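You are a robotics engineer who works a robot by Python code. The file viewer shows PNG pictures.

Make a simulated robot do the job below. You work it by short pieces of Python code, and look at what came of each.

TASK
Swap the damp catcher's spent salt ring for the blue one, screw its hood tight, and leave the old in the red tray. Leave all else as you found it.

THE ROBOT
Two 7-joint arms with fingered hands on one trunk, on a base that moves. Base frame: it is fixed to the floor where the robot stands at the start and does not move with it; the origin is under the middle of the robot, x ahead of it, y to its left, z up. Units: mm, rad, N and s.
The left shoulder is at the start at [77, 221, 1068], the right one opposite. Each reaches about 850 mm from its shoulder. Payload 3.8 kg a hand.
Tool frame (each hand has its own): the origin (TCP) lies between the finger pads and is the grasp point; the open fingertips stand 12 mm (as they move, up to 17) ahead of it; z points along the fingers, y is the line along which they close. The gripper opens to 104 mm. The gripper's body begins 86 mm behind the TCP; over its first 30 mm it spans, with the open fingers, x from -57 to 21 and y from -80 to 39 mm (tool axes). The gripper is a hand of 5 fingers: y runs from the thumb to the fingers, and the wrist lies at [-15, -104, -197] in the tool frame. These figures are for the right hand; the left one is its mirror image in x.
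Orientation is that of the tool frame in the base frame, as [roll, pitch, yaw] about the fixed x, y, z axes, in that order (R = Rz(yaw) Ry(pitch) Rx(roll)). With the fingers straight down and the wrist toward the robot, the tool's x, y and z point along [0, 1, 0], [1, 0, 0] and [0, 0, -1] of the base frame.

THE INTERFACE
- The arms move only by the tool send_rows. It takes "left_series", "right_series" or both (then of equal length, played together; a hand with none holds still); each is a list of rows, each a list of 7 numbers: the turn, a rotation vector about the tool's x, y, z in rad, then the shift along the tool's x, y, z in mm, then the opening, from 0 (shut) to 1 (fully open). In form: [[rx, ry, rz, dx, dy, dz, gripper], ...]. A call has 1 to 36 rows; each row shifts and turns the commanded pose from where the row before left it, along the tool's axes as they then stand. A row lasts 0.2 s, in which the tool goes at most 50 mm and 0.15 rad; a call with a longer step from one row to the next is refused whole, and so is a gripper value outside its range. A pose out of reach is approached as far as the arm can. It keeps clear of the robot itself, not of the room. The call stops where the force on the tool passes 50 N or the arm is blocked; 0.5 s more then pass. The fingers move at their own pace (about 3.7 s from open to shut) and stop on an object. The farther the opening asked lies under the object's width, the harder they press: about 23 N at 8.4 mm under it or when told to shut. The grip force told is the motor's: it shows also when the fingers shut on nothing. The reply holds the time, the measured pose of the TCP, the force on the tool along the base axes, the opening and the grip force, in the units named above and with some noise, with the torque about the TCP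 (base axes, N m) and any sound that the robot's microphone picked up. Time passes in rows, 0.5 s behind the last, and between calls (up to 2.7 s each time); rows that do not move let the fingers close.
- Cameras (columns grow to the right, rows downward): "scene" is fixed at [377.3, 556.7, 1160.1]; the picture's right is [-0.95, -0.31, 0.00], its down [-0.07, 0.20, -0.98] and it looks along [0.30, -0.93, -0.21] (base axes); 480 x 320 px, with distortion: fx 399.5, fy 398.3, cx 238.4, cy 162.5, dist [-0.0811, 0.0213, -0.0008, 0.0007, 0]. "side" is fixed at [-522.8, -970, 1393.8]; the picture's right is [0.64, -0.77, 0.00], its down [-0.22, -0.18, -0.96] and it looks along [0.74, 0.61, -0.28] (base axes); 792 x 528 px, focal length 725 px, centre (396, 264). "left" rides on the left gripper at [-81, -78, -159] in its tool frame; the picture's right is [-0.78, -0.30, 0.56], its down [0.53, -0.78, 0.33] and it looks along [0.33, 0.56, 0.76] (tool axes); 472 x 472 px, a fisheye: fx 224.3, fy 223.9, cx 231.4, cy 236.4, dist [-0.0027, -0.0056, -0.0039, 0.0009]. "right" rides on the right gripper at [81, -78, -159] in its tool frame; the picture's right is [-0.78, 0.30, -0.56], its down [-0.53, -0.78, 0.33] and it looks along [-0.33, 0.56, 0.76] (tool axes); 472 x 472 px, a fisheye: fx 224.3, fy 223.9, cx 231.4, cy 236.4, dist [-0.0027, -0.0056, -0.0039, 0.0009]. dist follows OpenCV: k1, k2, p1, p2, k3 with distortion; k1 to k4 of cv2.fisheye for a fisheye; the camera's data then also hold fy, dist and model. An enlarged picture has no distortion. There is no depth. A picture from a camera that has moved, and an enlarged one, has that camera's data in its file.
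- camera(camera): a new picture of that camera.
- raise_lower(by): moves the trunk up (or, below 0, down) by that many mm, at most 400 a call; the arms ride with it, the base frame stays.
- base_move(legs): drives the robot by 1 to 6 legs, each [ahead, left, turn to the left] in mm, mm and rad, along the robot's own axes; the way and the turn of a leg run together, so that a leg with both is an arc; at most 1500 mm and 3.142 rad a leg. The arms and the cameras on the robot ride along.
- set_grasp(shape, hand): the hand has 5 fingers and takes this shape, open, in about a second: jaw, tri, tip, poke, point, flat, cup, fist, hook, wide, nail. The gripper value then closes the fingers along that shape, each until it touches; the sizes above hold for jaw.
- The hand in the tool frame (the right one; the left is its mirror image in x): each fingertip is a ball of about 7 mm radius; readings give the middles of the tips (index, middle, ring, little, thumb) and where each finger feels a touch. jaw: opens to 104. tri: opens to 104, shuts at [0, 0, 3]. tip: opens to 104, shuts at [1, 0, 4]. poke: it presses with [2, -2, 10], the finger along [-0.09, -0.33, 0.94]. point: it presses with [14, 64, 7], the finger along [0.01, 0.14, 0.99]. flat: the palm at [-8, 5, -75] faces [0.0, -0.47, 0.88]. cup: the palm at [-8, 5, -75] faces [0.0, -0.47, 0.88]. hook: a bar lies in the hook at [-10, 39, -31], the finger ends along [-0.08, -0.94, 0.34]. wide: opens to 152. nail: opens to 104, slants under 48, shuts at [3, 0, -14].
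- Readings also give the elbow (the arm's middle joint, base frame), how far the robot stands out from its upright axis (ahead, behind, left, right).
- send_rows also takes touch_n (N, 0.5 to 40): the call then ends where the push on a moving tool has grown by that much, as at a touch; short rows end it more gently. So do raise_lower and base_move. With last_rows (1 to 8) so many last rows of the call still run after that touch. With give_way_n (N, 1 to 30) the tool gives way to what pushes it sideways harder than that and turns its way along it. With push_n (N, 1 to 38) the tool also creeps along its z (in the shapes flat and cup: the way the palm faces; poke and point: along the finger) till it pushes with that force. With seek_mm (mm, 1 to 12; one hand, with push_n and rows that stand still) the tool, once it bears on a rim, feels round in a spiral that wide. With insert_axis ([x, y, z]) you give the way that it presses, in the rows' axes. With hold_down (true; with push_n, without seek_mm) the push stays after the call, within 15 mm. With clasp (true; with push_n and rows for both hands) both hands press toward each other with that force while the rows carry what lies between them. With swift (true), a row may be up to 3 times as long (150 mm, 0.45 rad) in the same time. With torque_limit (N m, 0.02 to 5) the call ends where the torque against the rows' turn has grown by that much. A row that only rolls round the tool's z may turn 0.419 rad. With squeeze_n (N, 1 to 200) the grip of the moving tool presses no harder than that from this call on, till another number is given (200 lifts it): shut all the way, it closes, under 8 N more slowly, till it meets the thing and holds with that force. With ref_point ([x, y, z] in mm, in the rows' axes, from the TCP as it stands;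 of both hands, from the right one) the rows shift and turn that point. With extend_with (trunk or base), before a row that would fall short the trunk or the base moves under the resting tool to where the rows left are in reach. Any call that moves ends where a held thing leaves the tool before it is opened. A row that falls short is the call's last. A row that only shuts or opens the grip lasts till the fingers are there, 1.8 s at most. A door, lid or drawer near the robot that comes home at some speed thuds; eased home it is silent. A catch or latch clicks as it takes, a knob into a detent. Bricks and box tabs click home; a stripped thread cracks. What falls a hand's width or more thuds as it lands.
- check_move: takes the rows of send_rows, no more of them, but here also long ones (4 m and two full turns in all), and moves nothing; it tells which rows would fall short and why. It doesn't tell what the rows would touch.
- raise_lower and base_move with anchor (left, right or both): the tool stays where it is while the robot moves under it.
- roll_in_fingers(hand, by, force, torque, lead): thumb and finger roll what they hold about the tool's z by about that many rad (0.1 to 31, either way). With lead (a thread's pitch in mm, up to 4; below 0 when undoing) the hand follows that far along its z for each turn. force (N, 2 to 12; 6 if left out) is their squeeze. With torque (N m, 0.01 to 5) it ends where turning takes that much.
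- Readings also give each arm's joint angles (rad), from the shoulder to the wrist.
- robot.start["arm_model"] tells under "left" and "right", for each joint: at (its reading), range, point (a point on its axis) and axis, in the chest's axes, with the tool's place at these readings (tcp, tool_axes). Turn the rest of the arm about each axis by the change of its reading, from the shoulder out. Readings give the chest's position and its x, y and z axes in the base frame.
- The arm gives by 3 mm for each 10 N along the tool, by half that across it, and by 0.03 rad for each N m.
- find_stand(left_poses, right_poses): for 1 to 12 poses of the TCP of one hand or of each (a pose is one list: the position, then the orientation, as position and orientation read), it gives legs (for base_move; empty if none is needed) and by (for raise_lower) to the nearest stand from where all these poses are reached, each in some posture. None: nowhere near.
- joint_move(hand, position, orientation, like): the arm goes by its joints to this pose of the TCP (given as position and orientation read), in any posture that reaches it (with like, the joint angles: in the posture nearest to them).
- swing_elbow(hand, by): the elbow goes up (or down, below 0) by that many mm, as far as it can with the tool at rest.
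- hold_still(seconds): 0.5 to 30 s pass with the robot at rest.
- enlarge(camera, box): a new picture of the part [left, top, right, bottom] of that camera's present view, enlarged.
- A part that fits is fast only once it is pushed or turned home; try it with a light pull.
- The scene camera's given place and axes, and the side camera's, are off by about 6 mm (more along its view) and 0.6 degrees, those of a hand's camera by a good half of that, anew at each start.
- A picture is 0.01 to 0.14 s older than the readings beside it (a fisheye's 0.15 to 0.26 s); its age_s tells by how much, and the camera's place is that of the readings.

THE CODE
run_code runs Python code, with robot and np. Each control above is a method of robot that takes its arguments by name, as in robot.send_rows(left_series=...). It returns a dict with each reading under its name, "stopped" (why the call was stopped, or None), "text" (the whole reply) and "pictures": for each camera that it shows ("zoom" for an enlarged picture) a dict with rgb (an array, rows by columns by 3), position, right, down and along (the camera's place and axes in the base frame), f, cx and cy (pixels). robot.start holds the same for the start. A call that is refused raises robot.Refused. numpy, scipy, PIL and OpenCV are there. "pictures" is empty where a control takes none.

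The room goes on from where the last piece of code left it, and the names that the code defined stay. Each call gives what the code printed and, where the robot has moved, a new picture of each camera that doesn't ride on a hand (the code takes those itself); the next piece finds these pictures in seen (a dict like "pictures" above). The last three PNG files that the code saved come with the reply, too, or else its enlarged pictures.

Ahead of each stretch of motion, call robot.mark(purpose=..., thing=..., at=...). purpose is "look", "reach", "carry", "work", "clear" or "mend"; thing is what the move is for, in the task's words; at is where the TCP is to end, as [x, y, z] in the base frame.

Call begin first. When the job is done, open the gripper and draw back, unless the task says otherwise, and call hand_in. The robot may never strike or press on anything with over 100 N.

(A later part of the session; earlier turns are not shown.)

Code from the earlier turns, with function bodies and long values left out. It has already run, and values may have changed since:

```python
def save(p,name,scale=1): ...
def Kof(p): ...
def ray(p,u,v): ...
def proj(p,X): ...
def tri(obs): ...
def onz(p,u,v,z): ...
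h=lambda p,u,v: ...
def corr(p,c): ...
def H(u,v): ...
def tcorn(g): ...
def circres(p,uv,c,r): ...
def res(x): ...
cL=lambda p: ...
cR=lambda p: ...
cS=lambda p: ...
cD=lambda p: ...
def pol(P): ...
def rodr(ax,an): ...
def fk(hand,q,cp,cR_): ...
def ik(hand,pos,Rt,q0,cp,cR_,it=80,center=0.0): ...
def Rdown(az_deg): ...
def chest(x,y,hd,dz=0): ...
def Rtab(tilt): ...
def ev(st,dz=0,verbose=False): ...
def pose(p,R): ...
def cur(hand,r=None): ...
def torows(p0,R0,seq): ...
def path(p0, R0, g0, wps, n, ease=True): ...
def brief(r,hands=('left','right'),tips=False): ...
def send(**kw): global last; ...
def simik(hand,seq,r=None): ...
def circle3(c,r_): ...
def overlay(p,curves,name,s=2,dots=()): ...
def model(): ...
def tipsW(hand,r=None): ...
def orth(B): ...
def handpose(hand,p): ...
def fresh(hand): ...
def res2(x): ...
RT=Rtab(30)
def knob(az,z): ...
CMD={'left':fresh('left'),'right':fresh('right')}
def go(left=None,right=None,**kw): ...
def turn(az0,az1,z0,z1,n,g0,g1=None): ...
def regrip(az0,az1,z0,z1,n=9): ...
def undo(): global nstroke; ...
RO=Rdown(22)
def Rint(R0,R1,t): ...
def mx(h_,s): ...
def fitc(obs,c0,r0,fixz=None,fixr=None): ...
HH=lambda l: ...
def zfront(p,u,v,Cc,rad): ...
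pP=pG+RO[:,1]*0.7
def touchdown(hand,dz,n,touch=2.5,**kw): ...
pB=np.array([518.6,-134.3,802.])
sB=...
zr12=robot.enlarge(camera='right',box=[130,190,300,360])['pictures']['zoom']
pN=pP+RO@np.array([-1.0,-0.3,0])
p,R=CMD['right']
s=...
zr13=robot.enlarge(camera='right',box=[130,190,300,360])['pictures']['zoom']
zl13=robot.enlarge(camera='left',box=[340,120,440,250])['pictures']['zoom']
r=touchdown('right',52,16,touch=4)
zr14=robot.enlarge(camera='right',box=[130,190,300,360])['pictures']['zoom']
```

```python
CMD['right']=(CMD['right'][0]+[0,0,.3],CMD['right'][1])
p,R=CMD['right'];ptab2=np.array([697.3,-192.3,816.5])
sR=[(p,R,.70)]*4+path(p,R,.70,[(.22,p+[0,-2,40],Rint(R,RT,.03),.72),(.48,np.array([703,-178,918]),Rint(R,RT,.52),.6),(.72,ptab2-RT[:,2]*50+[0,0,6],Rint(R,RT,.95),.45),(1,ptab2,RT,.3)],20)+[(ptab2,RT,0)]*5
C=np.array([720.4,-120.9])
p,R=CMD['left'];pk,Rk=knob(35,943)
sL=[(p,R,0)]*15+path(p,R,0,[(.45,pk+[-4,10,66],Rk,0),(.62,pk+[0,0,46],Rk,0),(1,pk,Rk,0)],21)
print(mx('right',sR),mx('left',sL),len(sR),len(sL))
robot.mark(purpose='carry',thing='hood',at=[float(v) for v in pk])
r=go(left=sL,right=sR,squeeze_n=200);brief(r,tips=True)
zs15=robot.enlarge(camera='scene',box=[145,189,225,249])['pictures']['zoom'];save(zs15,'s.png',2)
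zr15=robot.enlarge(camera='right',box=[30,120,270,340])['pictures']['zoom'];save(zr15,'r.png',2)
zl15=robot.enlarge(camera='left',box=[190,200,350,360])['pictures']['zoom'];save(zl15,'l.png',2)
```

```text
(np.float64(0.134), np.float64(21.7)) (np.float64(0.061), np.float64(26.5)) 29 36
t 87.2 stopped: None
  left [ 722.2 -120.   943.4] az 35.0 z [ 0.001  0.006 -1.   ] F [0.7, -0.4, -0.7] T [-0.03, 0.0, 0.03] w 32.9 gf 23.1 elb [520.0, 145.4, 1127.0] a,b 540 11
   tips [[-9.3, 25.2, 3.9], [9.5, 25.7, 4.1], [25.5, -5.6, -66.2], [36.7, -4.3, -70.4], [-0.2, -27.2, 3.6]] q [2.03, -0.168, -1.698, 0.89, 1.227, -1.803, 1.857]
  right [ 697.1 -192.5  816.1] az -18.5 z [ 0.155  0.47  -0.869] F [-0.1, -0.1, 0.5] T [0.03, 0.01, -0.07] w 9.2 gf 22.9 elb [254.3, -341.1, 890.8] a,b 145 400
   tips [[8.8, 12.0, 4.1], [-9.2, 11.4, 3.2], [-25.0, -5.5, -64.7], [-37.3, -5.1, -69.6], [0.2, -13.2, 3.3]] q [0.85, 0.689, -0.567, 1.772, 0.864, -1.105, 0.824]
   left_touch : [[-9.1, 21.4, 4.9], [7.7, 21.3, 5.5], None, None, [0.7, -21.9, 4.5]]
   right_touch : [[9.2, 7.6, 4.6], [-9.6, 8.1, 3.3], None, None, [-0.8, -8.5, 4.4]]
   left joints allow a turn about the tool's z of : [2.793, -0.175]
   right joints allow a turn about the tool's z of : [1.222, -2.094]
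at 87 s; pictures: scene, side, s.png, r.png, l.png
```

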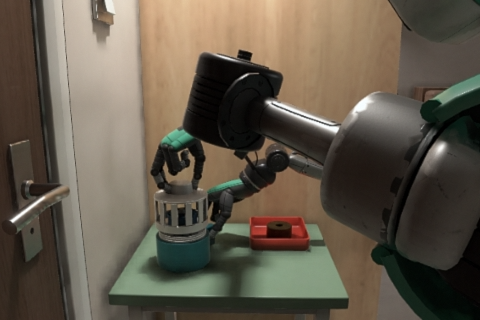

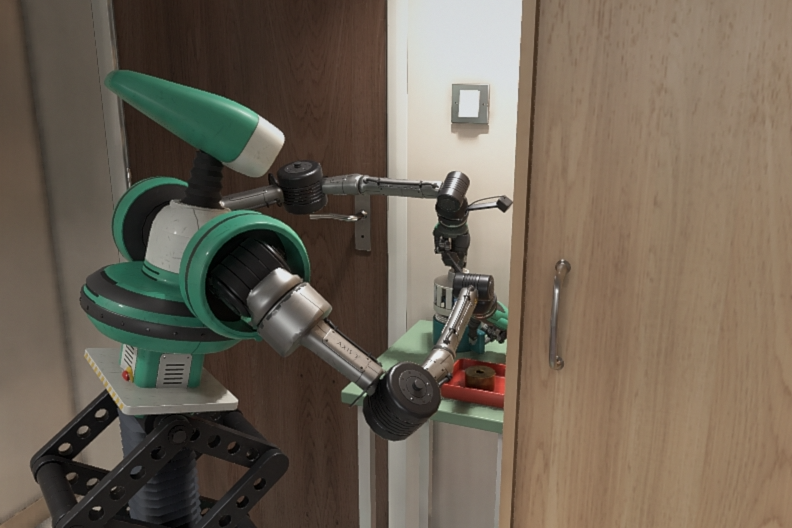

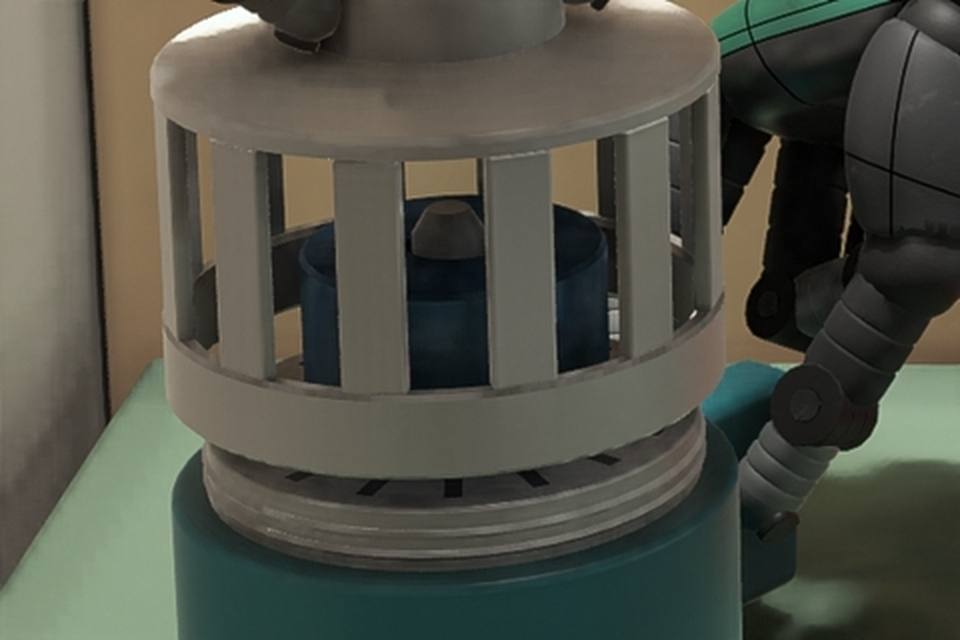

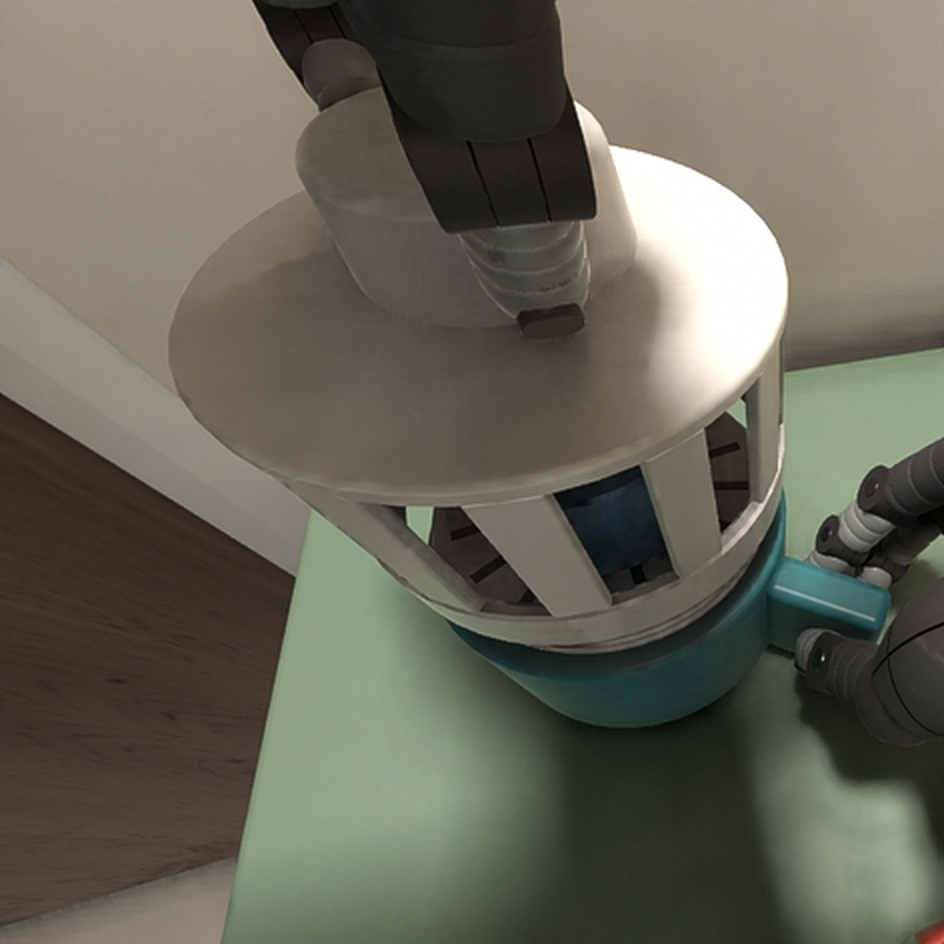

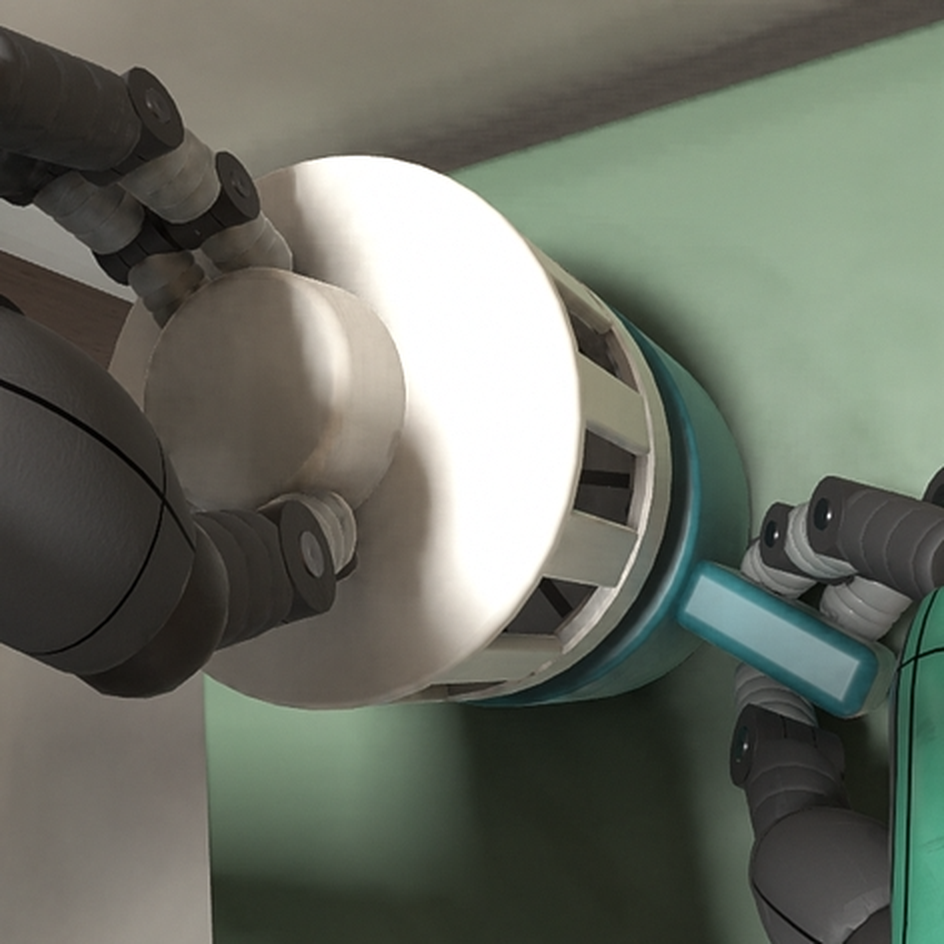

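```python
pr,pl,ps=cR(zr15),cL(zl15),cS(zs15)
hr=HH([(168,350),(195,275),(260,218),(660,157),(740,203),(788,290),(760,378),(670,447),(540,492),(420,503),(300,482),(215,433)])
hl=HH([(350,155),(290,167),(430,168),(510,222),(565,310),(582,410),(560,520),(500,625),(420,688),(320,710),(240,693),(118,335)])
hs=HH([(150,80),(180,35),(720,52),(690,8),(200,128),(300,152),(420,158),(560,144),(670,108)])
br=HH([(460,636),(520,671),(590,678),(670,654),(735,605),(775,550)])
bl=HH([(650,350),(683,410),(696,480),(690,550),(660,620),(610,668),(550,698)])
bs=HH([(176,505),(240,555),(340,580),(450,586),(570,572),(680,535),(735,485)])
print('hood',fitc([(pr,hr),(pl,hl),(ps,hs)],[721,-120,923],53.6))
print('base',fitc([(pr,br),(pl,bl),(ps,bs)],[721,-120,841],53,fixr=52.8))
for p_,a_,b_ in ((pr,hr,br),(pl,hl,bl)):
    print(fitc([(p_,a_)],[721,-120,923],53.6,fixr=53.6),fitc([(p_,a_)],[721,-120,923],53.6,fixz=923.6),fitc([(p_,b_)],[721,-120,841],53,fixz=841,fixr=52.8))
print(fitc([(pr,HH([(540,706),(580,722),(630,727),(690,711),(740,675),(762,645)]))],[721,-120,780],53,fixz=780.2,fixr=52.8))
print(fitc([(pl,HH([(725,420),(745,470),(750,520),(690,653),(650,682),(610,696)]))],[721,-120,780],53,fixz=780.2,fixr=52.8))
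```

```text
hood (array([ 722.57, -119.44,  922.77,   53.71]), 0.78)
base (array([ 721.  , -120.  ,  840.25,   52.81]), 0.66)
(array([ 721.7 , -120.76,  924.26,   53.6 ]), 0.65) (array([ 722.61, -120.27,  923.6 ,   54.08]), 0.66) (array([ 720.94, -119.01,  841.  ,   52.8 ]), 0.49)
(array([ 722.59, -118.86,  921.75,   53.6 ]), 0.24) (array([ 722.4 , -120.02,  923.6 ,   53.05]), 0.24) (array([ 720.89, -120.7 ,  841.  ,   52.8 ]), 0.16)
(array([ 720.74, -117.44,  780.2 ,   52.8 ]), 0.42)
(array([ 721.35, -120.73,  780.2 ,   52.8 ]), 0.3)
at 87 s; pictures: none, as the robot has not moved
```

```python
C=np.array([719.7,-120.6]);KO=np.array([0,0.4,0])
robot.mark(purpose='carry',thing='hood',at=[721,-120,929.5])
s=[(*knob(35,z),0) for z in (940,937,934.5,932.5,931,929.5,928.2,927)]
r=go(left=s,touch_n=3.5);brief(r)
zm=(fresh('left')[0][2]+r['left_position'][2])/2;print(zm)
if r['stopped']: CMD['left']=knob(35,zm-0.4)
zs16=robot.enlarge(camera='scene',box=[145,189,225,249])['pictures']['zoom'];save(zs16,'s.png',2)
zr16=robot.enlarge(camera='right',box=[30,120,270,340])['pictures']['zoom'];save(zr16,'r.png',2)
```

```text
t 89.5 stopped: stopped in row 8 (left hand): the force on the tool changed by as much as was asked; the commanded pose now lies on the row's line, as far along as the tool got
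  left [ 720.4 -119.5  930.7] az 35.0 z [ 0.001  0.006 -1.   ] F [-0.5, 1.3, 0.2] T [0.0, -0.02, 0.06] w 32.9 gf 22.9 elb [522.2, 145.7, 1122.0] a,b 542 12
  right [ 697.  -192.2  816.1] az -18.5 z [ 0.155  0.47  -0.869] F [-0.2, -0.4, -0.2] T [0.01, -0.03, -0.01] w 9.2 gf 23.2 elb [255.0, -338.9, 890.4] a,b 146 398
   left_touch : [[-8.0, 21.3, 3.6], [7.7, 20.9, 4.8], None, None, [0.1, -22.0, 3.5]]
   right_touch : [[8.6, 7.7, 4.0], [-9.0, 8.0, 2.3], None, None, [0.0, -7.9, 2.7]]
   left joints allow a turn about the tool's z of : [2.793, -0.349]
   stopped in row 8 (left hand) : the force on the tool changed by as much as was asked; the commanded pose now lies on the row's line, as far along as the tool got
929.8905176861318
at 90 s; pictures: scene, side, s.png, r.png
```

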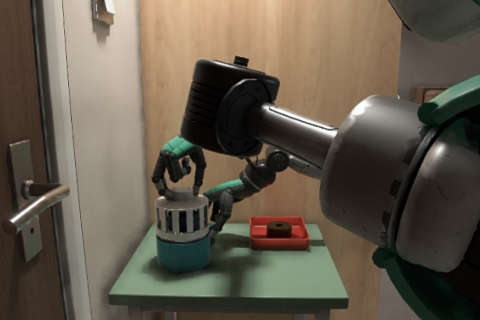

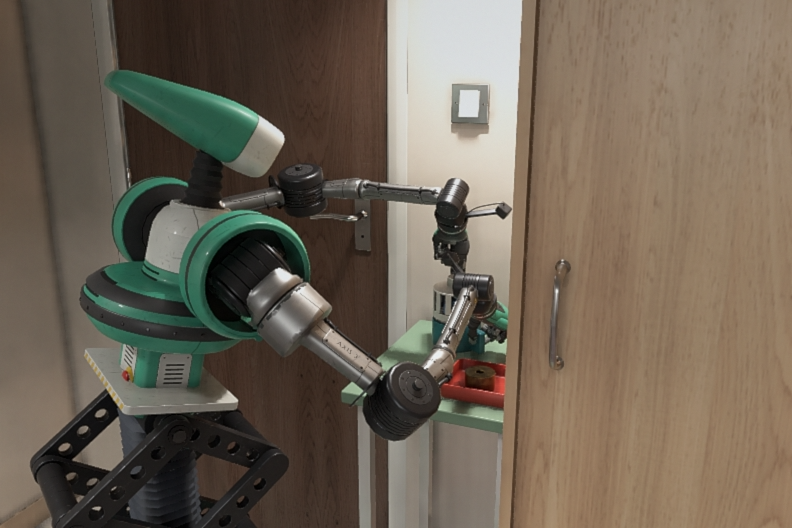

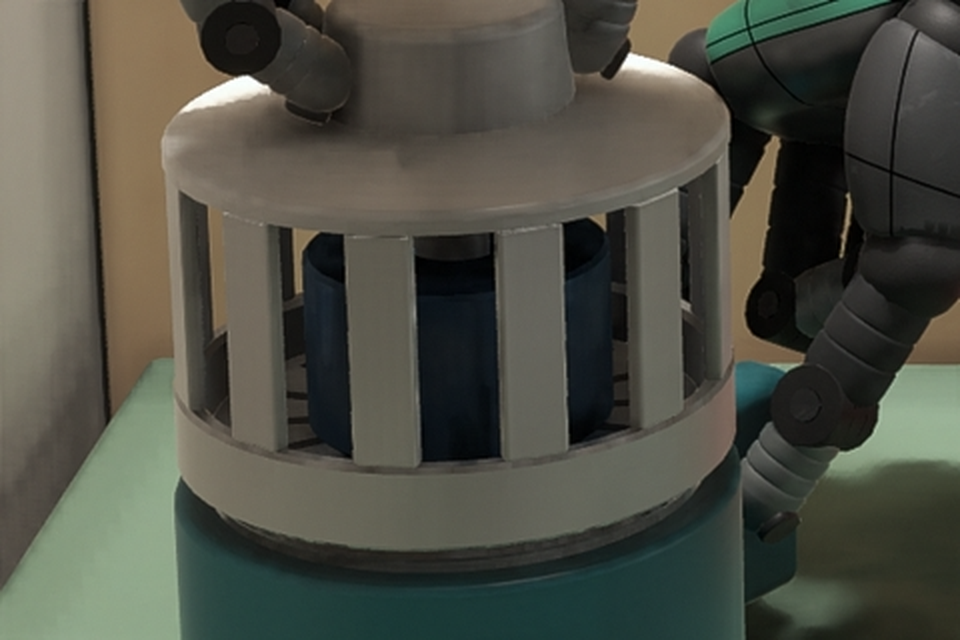

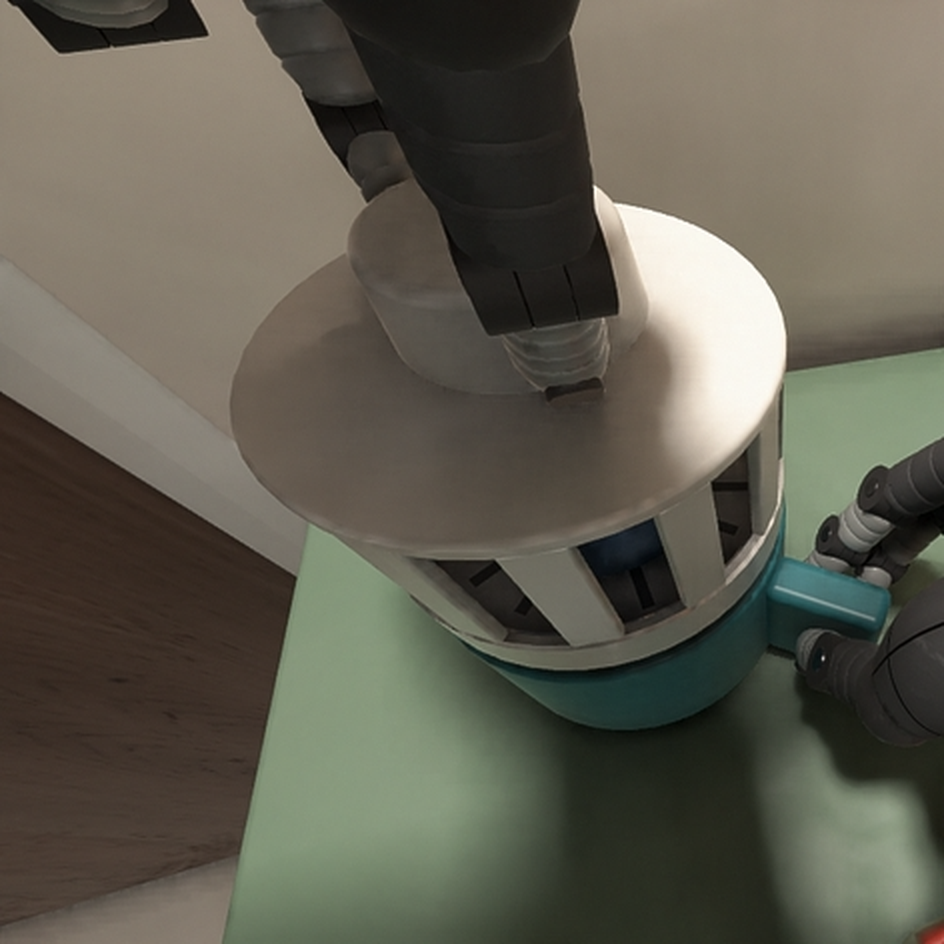

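```python
z=CMD['left'][0][2]
robot.mark(purpose='work',thing='hood',at=[721,-120,float(z-1.4)])
s=[(*knob(35,z-1.2),0)]+turn(35,-85,z-1.2,z-2.5,15,0)
r=go(left=s,torque_limit=0.5);brief(r)
zr17=robot.enlarge(camera='right',box=[30,120,270,340])['pictures']['zoom'];save(zr17,'r.png',2)
zd17=robot.enlarge(camera='side',box=[410,270,500,360])['pictures']['zoom'];save(zd17,'d.png',1)
```

```text
t 93.1 stopped: None
  left [ 719.8 -119.7  928.3] az -85.0 z [ 0.007 -0.002 -1.   ] F [1.6, -2.7, 2.3] T [-0.06, -0.02, 0.03] w 32.9 gf 22.6 elb [567.8, 271.8, 1068.7] a,b 622 -96
  right [ 696.6 -192.   816.3] az -18.4 z [ 0.155  0.468 -0.87 ] F [0.3, 2.2, 0.4] T [-0.02, 0.02, 0.05] w 9.7 gf 23.6 elb [255.7, -340.1, 890.3] a,b 146 400
   left_touch : [[-7.4, 20.7, 5.2], [7.1, 20.5, 4.4], None, None, [-0.4, -21.6, 4.4]]
   right_touch : [[8.0, 8.5, 4.1], [-9.6, 7.9, 2.8], None, None, [0.4, -8.0, 3.1]]
   left joints allow a turn about the tool's z of : [0.698, -2.443]
at 93 s; pictures: scene, side, r.png, d.png
```

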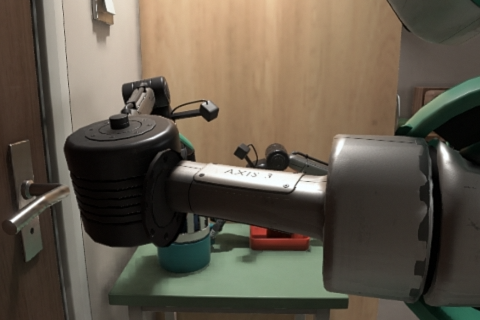

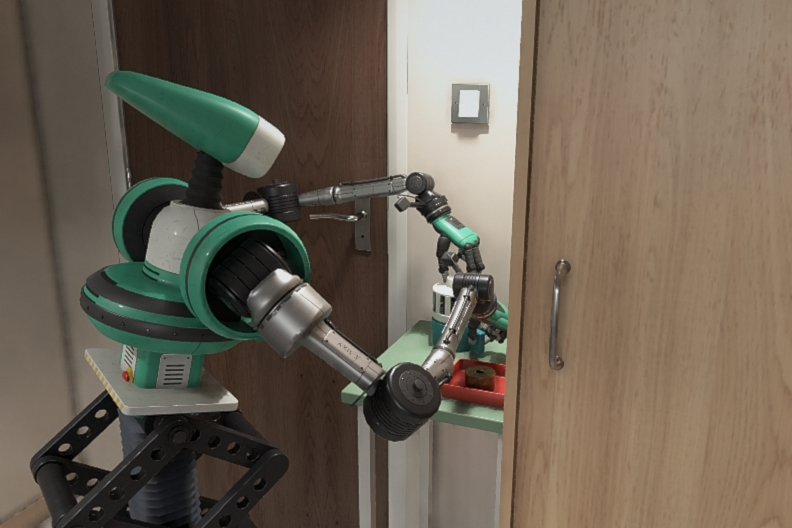

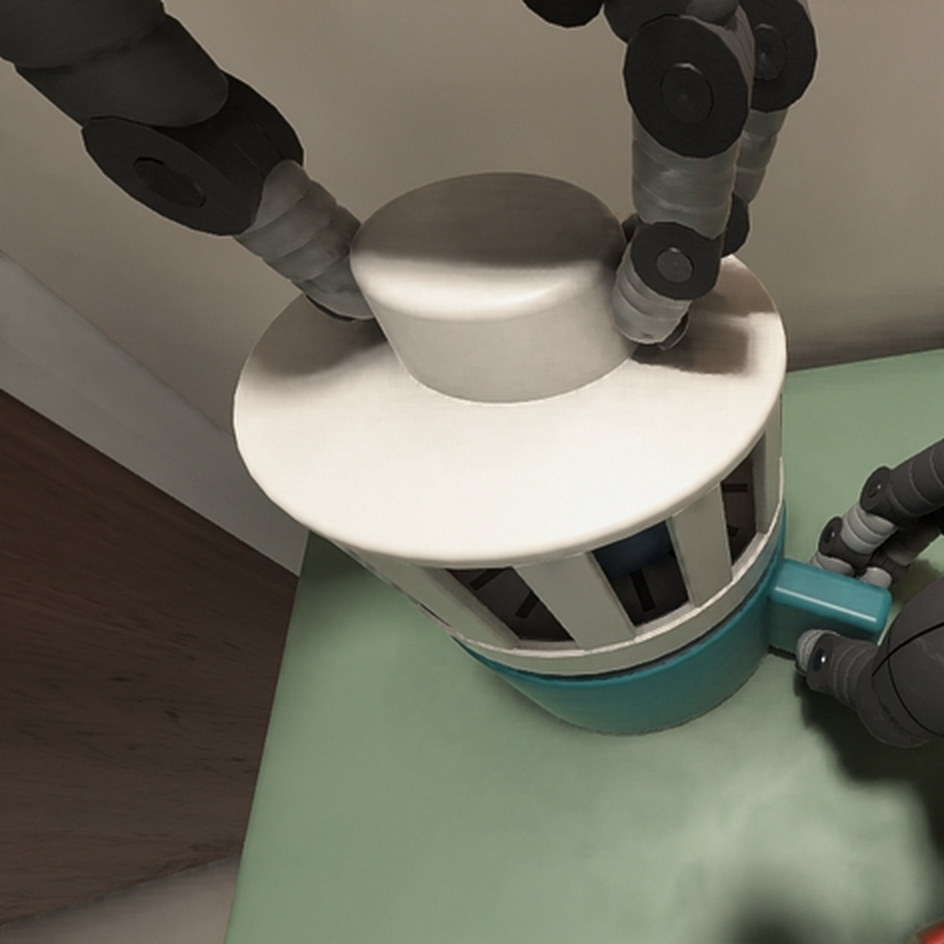

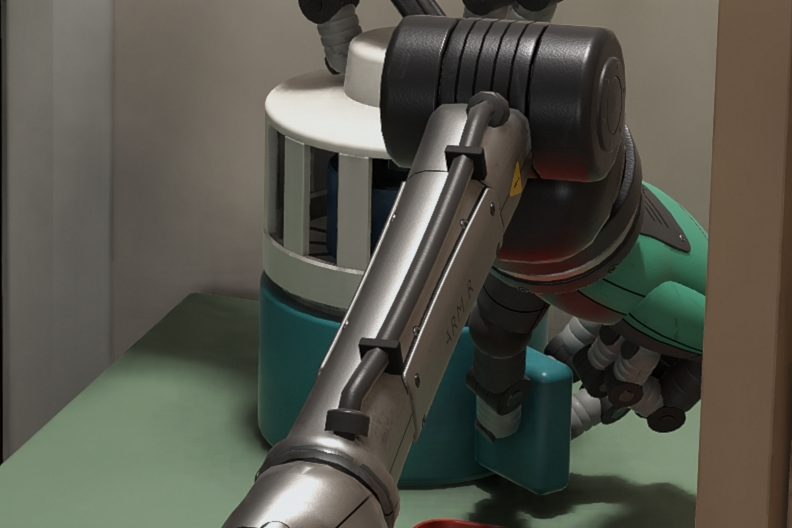

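```python
C=np.array([720.0,-121.0]);KO=np.array([0,0.0,0]);zc=928.0
def regrip2():
    robot.mark(purpose='work',thing='hood',at=[721,-120,float(zc-1.4)])
    s=[(*CMD['left'],.56)]+turn(-85,35,CMD['left'][0][2]+.3,zc,8,.56)+[(*knob(35,zc),0)]
    r=go(left=s);brief(r,['left'])
    zs_=robot.enlarge(camera='scene',box=[145,189,225,249])['pictures']['zoom'];save(zs_,'s.png',2)
    return r
def screw(n=11,lim=.5):
    global zc
    r=go(left=turn(35,-85,zc,zc-2.0,n,0),torque_limit=lim);brief(r);zc-=1.33
    zr_=robot.enlarge(camera='right',box=[30,120,270,340])['pictures']['zoom'];save(zr_,'r.png',2)
    return r
r=regrip2()
if not r['stopped']: r=screw()
```

```text
t 99.1 stopped: None
  left [ 720.2 -119.7  928. ] az 35.1 z [-0.001  0.007 -1.   ] F [-1.7, -0.7, 0.6] T [-0.02, 0.01, 0.02] w 34.2 gf 22.6 elb [524.5, 144.6, 1109.1] a,b 544 14
   left_touch : [[-8.5, 20.8, 4.5], [5.8, 21.5, 5.8], None, None, [0.6, -22.7, 3.2]]
   right_touch : [[9.7, 7.8, 4.1], [-9.6, 7.8, 3.5], None, None, [-0.5, -8.9, 3.1]]
   left joints allow a turn about the tool's z of : [2.793, -0.349]
t 101.6 stopped: None
  left [ 721.2 -119.3  927.5] az -84.9 z [ 0.003 -0.002 -1.   ] F [0.2, -1.5, 2.5] T [-0.06, -0.01, 0.01] w 33.1 gf 23.3 elb [568.3, 269.8, 1072.4] a,b 622 -94
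  right [ 696.  -190.7  817.3] az -18.6 z [ 0.155  0.47  -0.869] F [0.1, 0.3, -0.3] T [0.03, 0.0, 0.0] w 9.1 gf 22.7 elb [256.5, -339.0, 891.9] a,b 147 399
   left_touch : [[-8.0, 21.1, 5.3], [7.6, 20.7, 6.3], None, None, [-1.1, -23.1, 3.8]]
   right_touch : [[10.2, 8.6, 4.1], [-9.1, 9.3, 2.4], None, None, [1.1, -7.8, 2.7]]
   left joints allow a turn about the tool's z of : [0.698, -2.443]
at 102 s; pictures: scene, side, s.png, r.png
```

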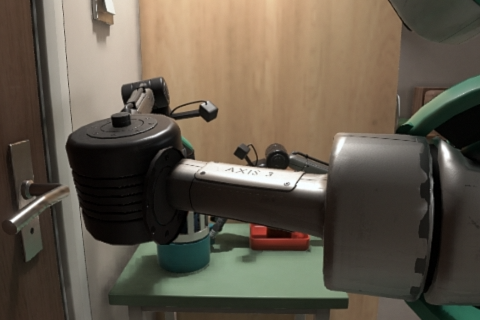

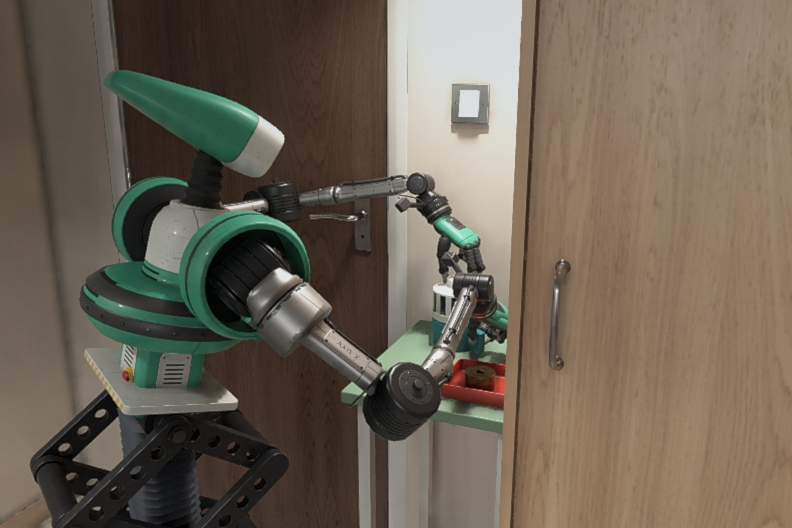

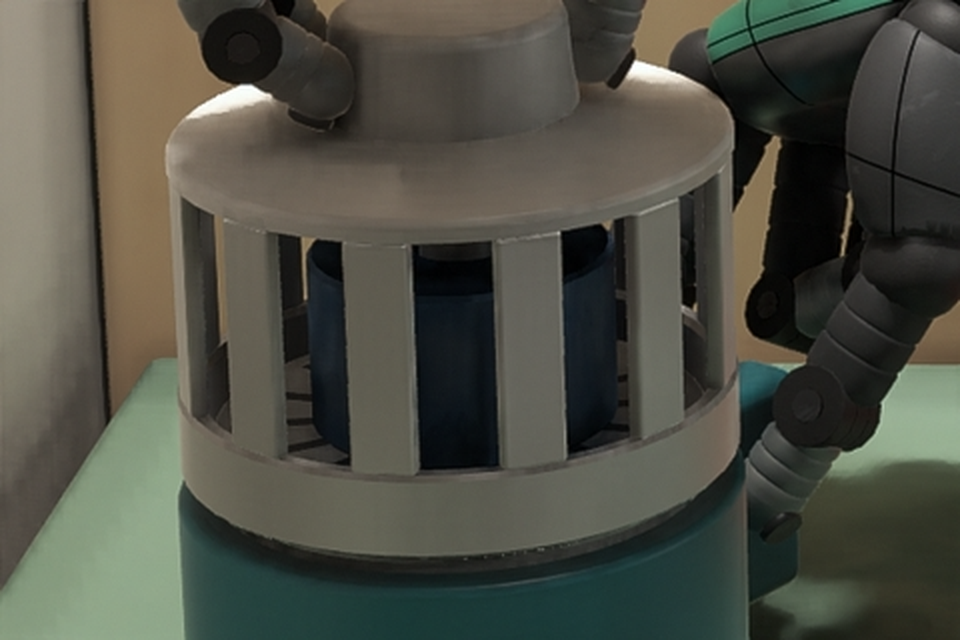

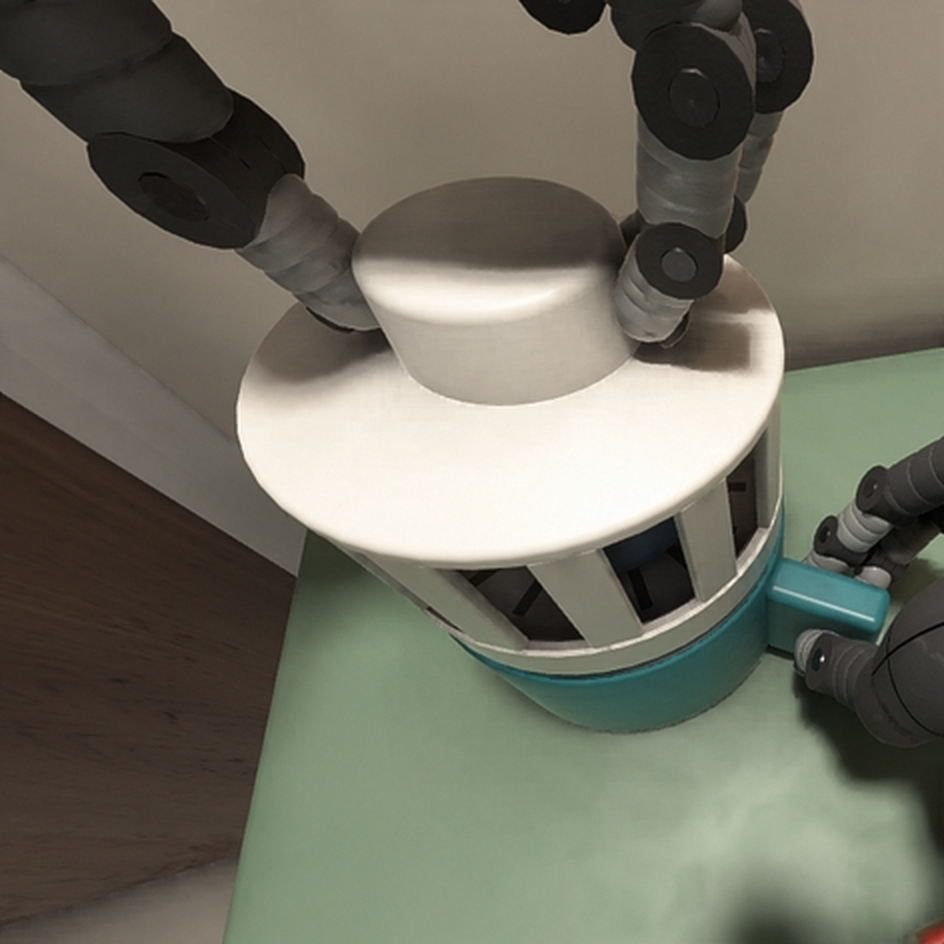

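```python
for i in range(2):
    r=regrip2()
    if r['stopped']: break
    r=screw(n=11+3*i)
    if r['stopped']: break
```

```text
t 106.3 stopped: None
  left [ 719.8 -120.7  926.5] az 35.1 z [ 0.     0.003 -1.   ] F [-1.3, 0.2, 0.0] T [0.01, -0.02, -0.03] w 35.5 gf 23.1 elb [522.7, 144.0, 1113.2] a,b 542 14
   left_touch : [[-7.4, 20.8, 5.1], [6.5, 20.3, 4.2], None, None, [0.2, -24.1, 2.9]]
   right_touch : [[5.9, 8.3, 4.0], [-8.3, 8.6, 2.2], None, None, [-0.4, -7.8, 4.3]]
   left joints allow a turn about the tool's z of : [2.793, -0.349]
t 108.9 stopped: None
  left [ 720.6 -120.9  924.6] az -85.3 z [ 0.008  0.    -1.   ] F [1.2, -3.8, -0.3] T [-0.04, 0.01, 0.02] w 34.7 gf 22.9 elb [569.5, 269.5, 1071.5] a,b 623 -93
  right [ 696.5 -191.3  817.6] az -18.4 z [ 0.155  0.469 -0.869] F [1.4, 2.7, 0.6] T [0.05, 0.01, 0.08] w 10.0 gf 22.8 elb [254.6, -341.9, 891.1] a,b 145 401
   left_touch : [[-6.7, 20.8, 5.3], [7.1, 21.2, 4.6], None, None, [-0.7, -23.3, 3.2]]
   right_touch : [[6.3, 7.1, 3.4], [-8.8, 8.5, 2.6], None, None, [-1.7, -8.5, 2.2]]
   left joints allow a turn about the tool's z of : [0.698, -2.443]
t 113.6 stopped: None
  left [ 721.6 -120.1  926.3] az 34.9 z [ 0.001  0.005 -1.   ] F [1.2, 0.2, 0.7] T [-0.03, 0.07, 0.04] w 34.0 gf 22.7 elb [524.1, 146.5, 1113.5] a,b 544 12
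   left_touch : [[-7.7, 18.6, 4.5], [6.2, 19.7, 5.3], None, None, [1.2, -25.3, 3.2]]
   right_touch : [[10.2, 6.6, 3.6], [-9.7, 7.1, 2.8], None, None, [0.6, -8.6, 3.2]]
   left joints allow a turn about the tool's z of : [2.793, -0.349]
t 116.8 stopped: None
  left [ 719.1 -120.1  923.7] az -85.1 z [ 0.    -0.003 -1.   ] F [-1.4, -1.8, 0.2] T [0.01, -0.01, 0.01] w 32.5 gf 22.6 elb [567.1, 269.5, 1067.3] a,b 621 -94
  right [ 696.7 -191.6  817.9] az -18.4 z [ 0.154  0.47  -0.869] F [0.2, 2.2, -0.2] T [-0.02, 0.0, 0.09] w 9.3 gf 23.1 elb [255.5, -342.3, 889.9] a,b 145 402
   left_touch : [[-9.9, 18.8, 4.6], [6.0, 20.8, 6.1], None, None, [-0.9, -23.6, 3.9]]
   right_touch : [[9.3, 7.0, 4.0], [-9.4, 7.9, 3.1], None, None, [0.2, -9.3, 3.0]]
   left joints allow a turn about the tool's z of : [0.698, -2.443]
at 117 s; pictures: scene, side, s.png, r.png
```

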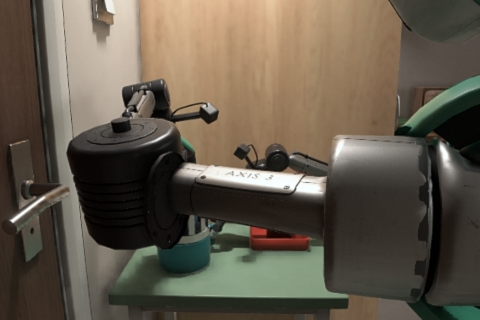

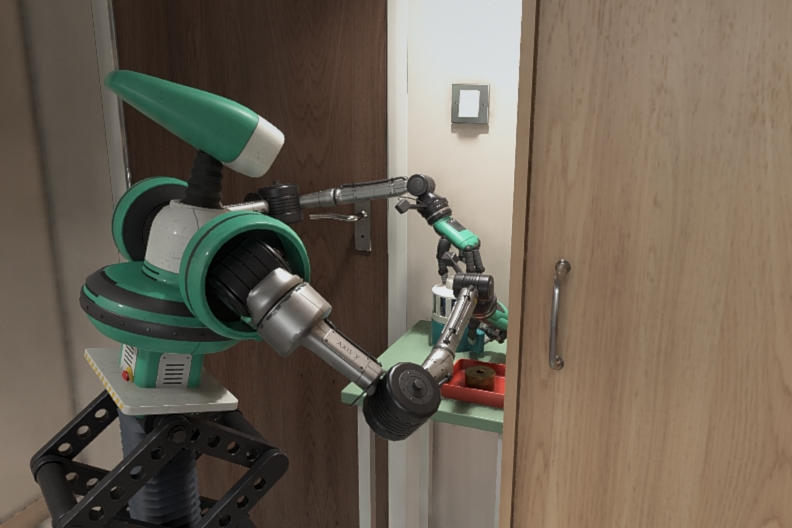

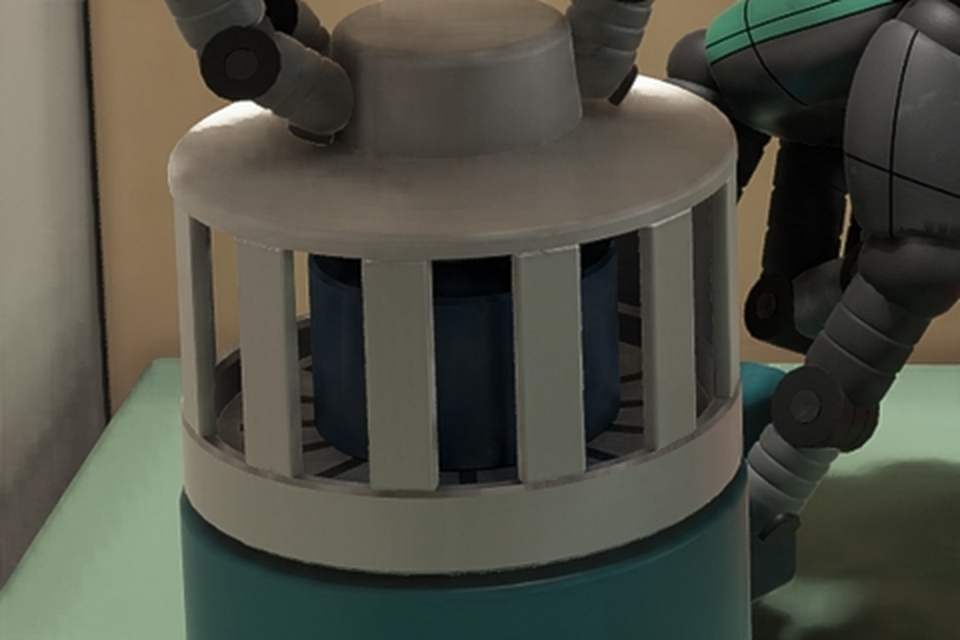

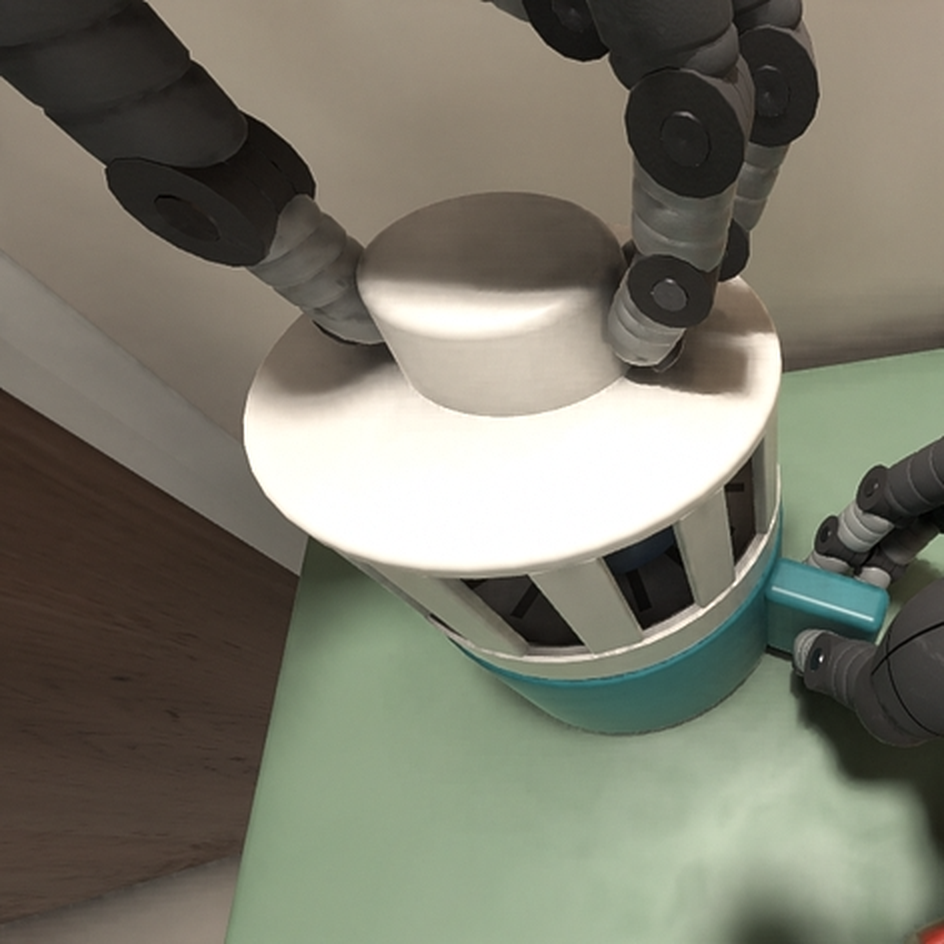

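```python
r=regrip2()
s=[(*knob(az,zc-(35-az)/360*4-0.4),0) for az in [31,24,16,8,1,-5,-10]+list(np.arange(-14,-80,-3.0))]
r=go(left=s,torque_limit=0.55);brief(r,tips=True)
zr18=robot.enlarge(camera='right',box=[30,120,270,340])['pictures']['zoom'];save(zr18,'r.png',2)
zs18=robot.enlarge(camera='scene',box=[145,189,225,249])['pictures']['zoom'];save(zs18,'s2.png',2)
```

```text
t 121.7 stopped: None
  left [ 720.2 -119.8  924.2] az 35.0 z [ 0.     0.004 -1.   ] F [-0.2, 0.3, -1.1] T [0.01, -0.03, 0.02] w 36.4 gf 16.3 elb [526.2, 145.1, 1108.1] a,b 546 14
   left_touch : [[-6.6, 20.1, 4.1], [6.9, 20.9, 5.4], None, None, [-0.2, -23.5, 3.5]]
   right_touch : [[8.8, 7.4, 4.3], [-9.0, 7.6, 3.6], None, None, [1.3, -8.1, 2.9]]
   left joints allow a turn about the tool's z of : [2.793, -0.349]
t 126.7 stopped: stopped in row 19 (left hand): the torque grew by the amount asked; the commanded pose is now the measured one
  left [ 722.7 -120.8  923.2] az -43.2 z [ 0.006  0.004 -1.   ] F [2.0, -3.3, 0.6] T [-0.03, -0.02, 0.44] w 33.0 gf 22.8 elb [568.6, 280.1, 1100.1] a,b 625 -103
   tips [[-9.1, 25.8, 3.8], [9.8, 24.6, 4.3], [25.2, -4.4, -66.0], [36.2, -5.8, -71.1], [-1.7, -27.2, 3.2]] q [1.909, 0.325, -1.555, 1.426, 1.248, -1.122, 0.714]
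  right [ 693.9 -191.3  817.2] az -18.4 z [ 0.153  0.472 -0.868] F [-3.4, 2.5, 0.6] T [0.02, 0.01, -0.08] w 8.7 gf 22.9 elb [253.5, -340.7, 892.2] a,b 144 400
   tips [[8.6, 11.4, 3.5], [-8.7, 9.5, 2.7], [-24.6, -4.7, -65.8], [-37.3, -5.1, -69.6], [1.6, -14.5, 2.9]] q [0.846, 0.693, -0.565, 1.782, 0.864, -1.108, 0.829]
   left_touch : [[-7.0, 21.0, 5.1], [8.0, 20.9, 4.7], None, None, [-1.8, -22.7, 3.7]]
   right_touch : [[9.8, 6.9, 4.0], [-8.0, 4.9, 3.7], None, None, [1.5, -10.3, 3.6]]
   left joints allow a turn about the tool's z of : [1.396, -1.571]
   stopped in row 19 (left hand) : the torque grew by the amount asked; the commanded pose is now the measured one
at 127 s; pictures: scene, side, s.png, r.png, s2.png
```

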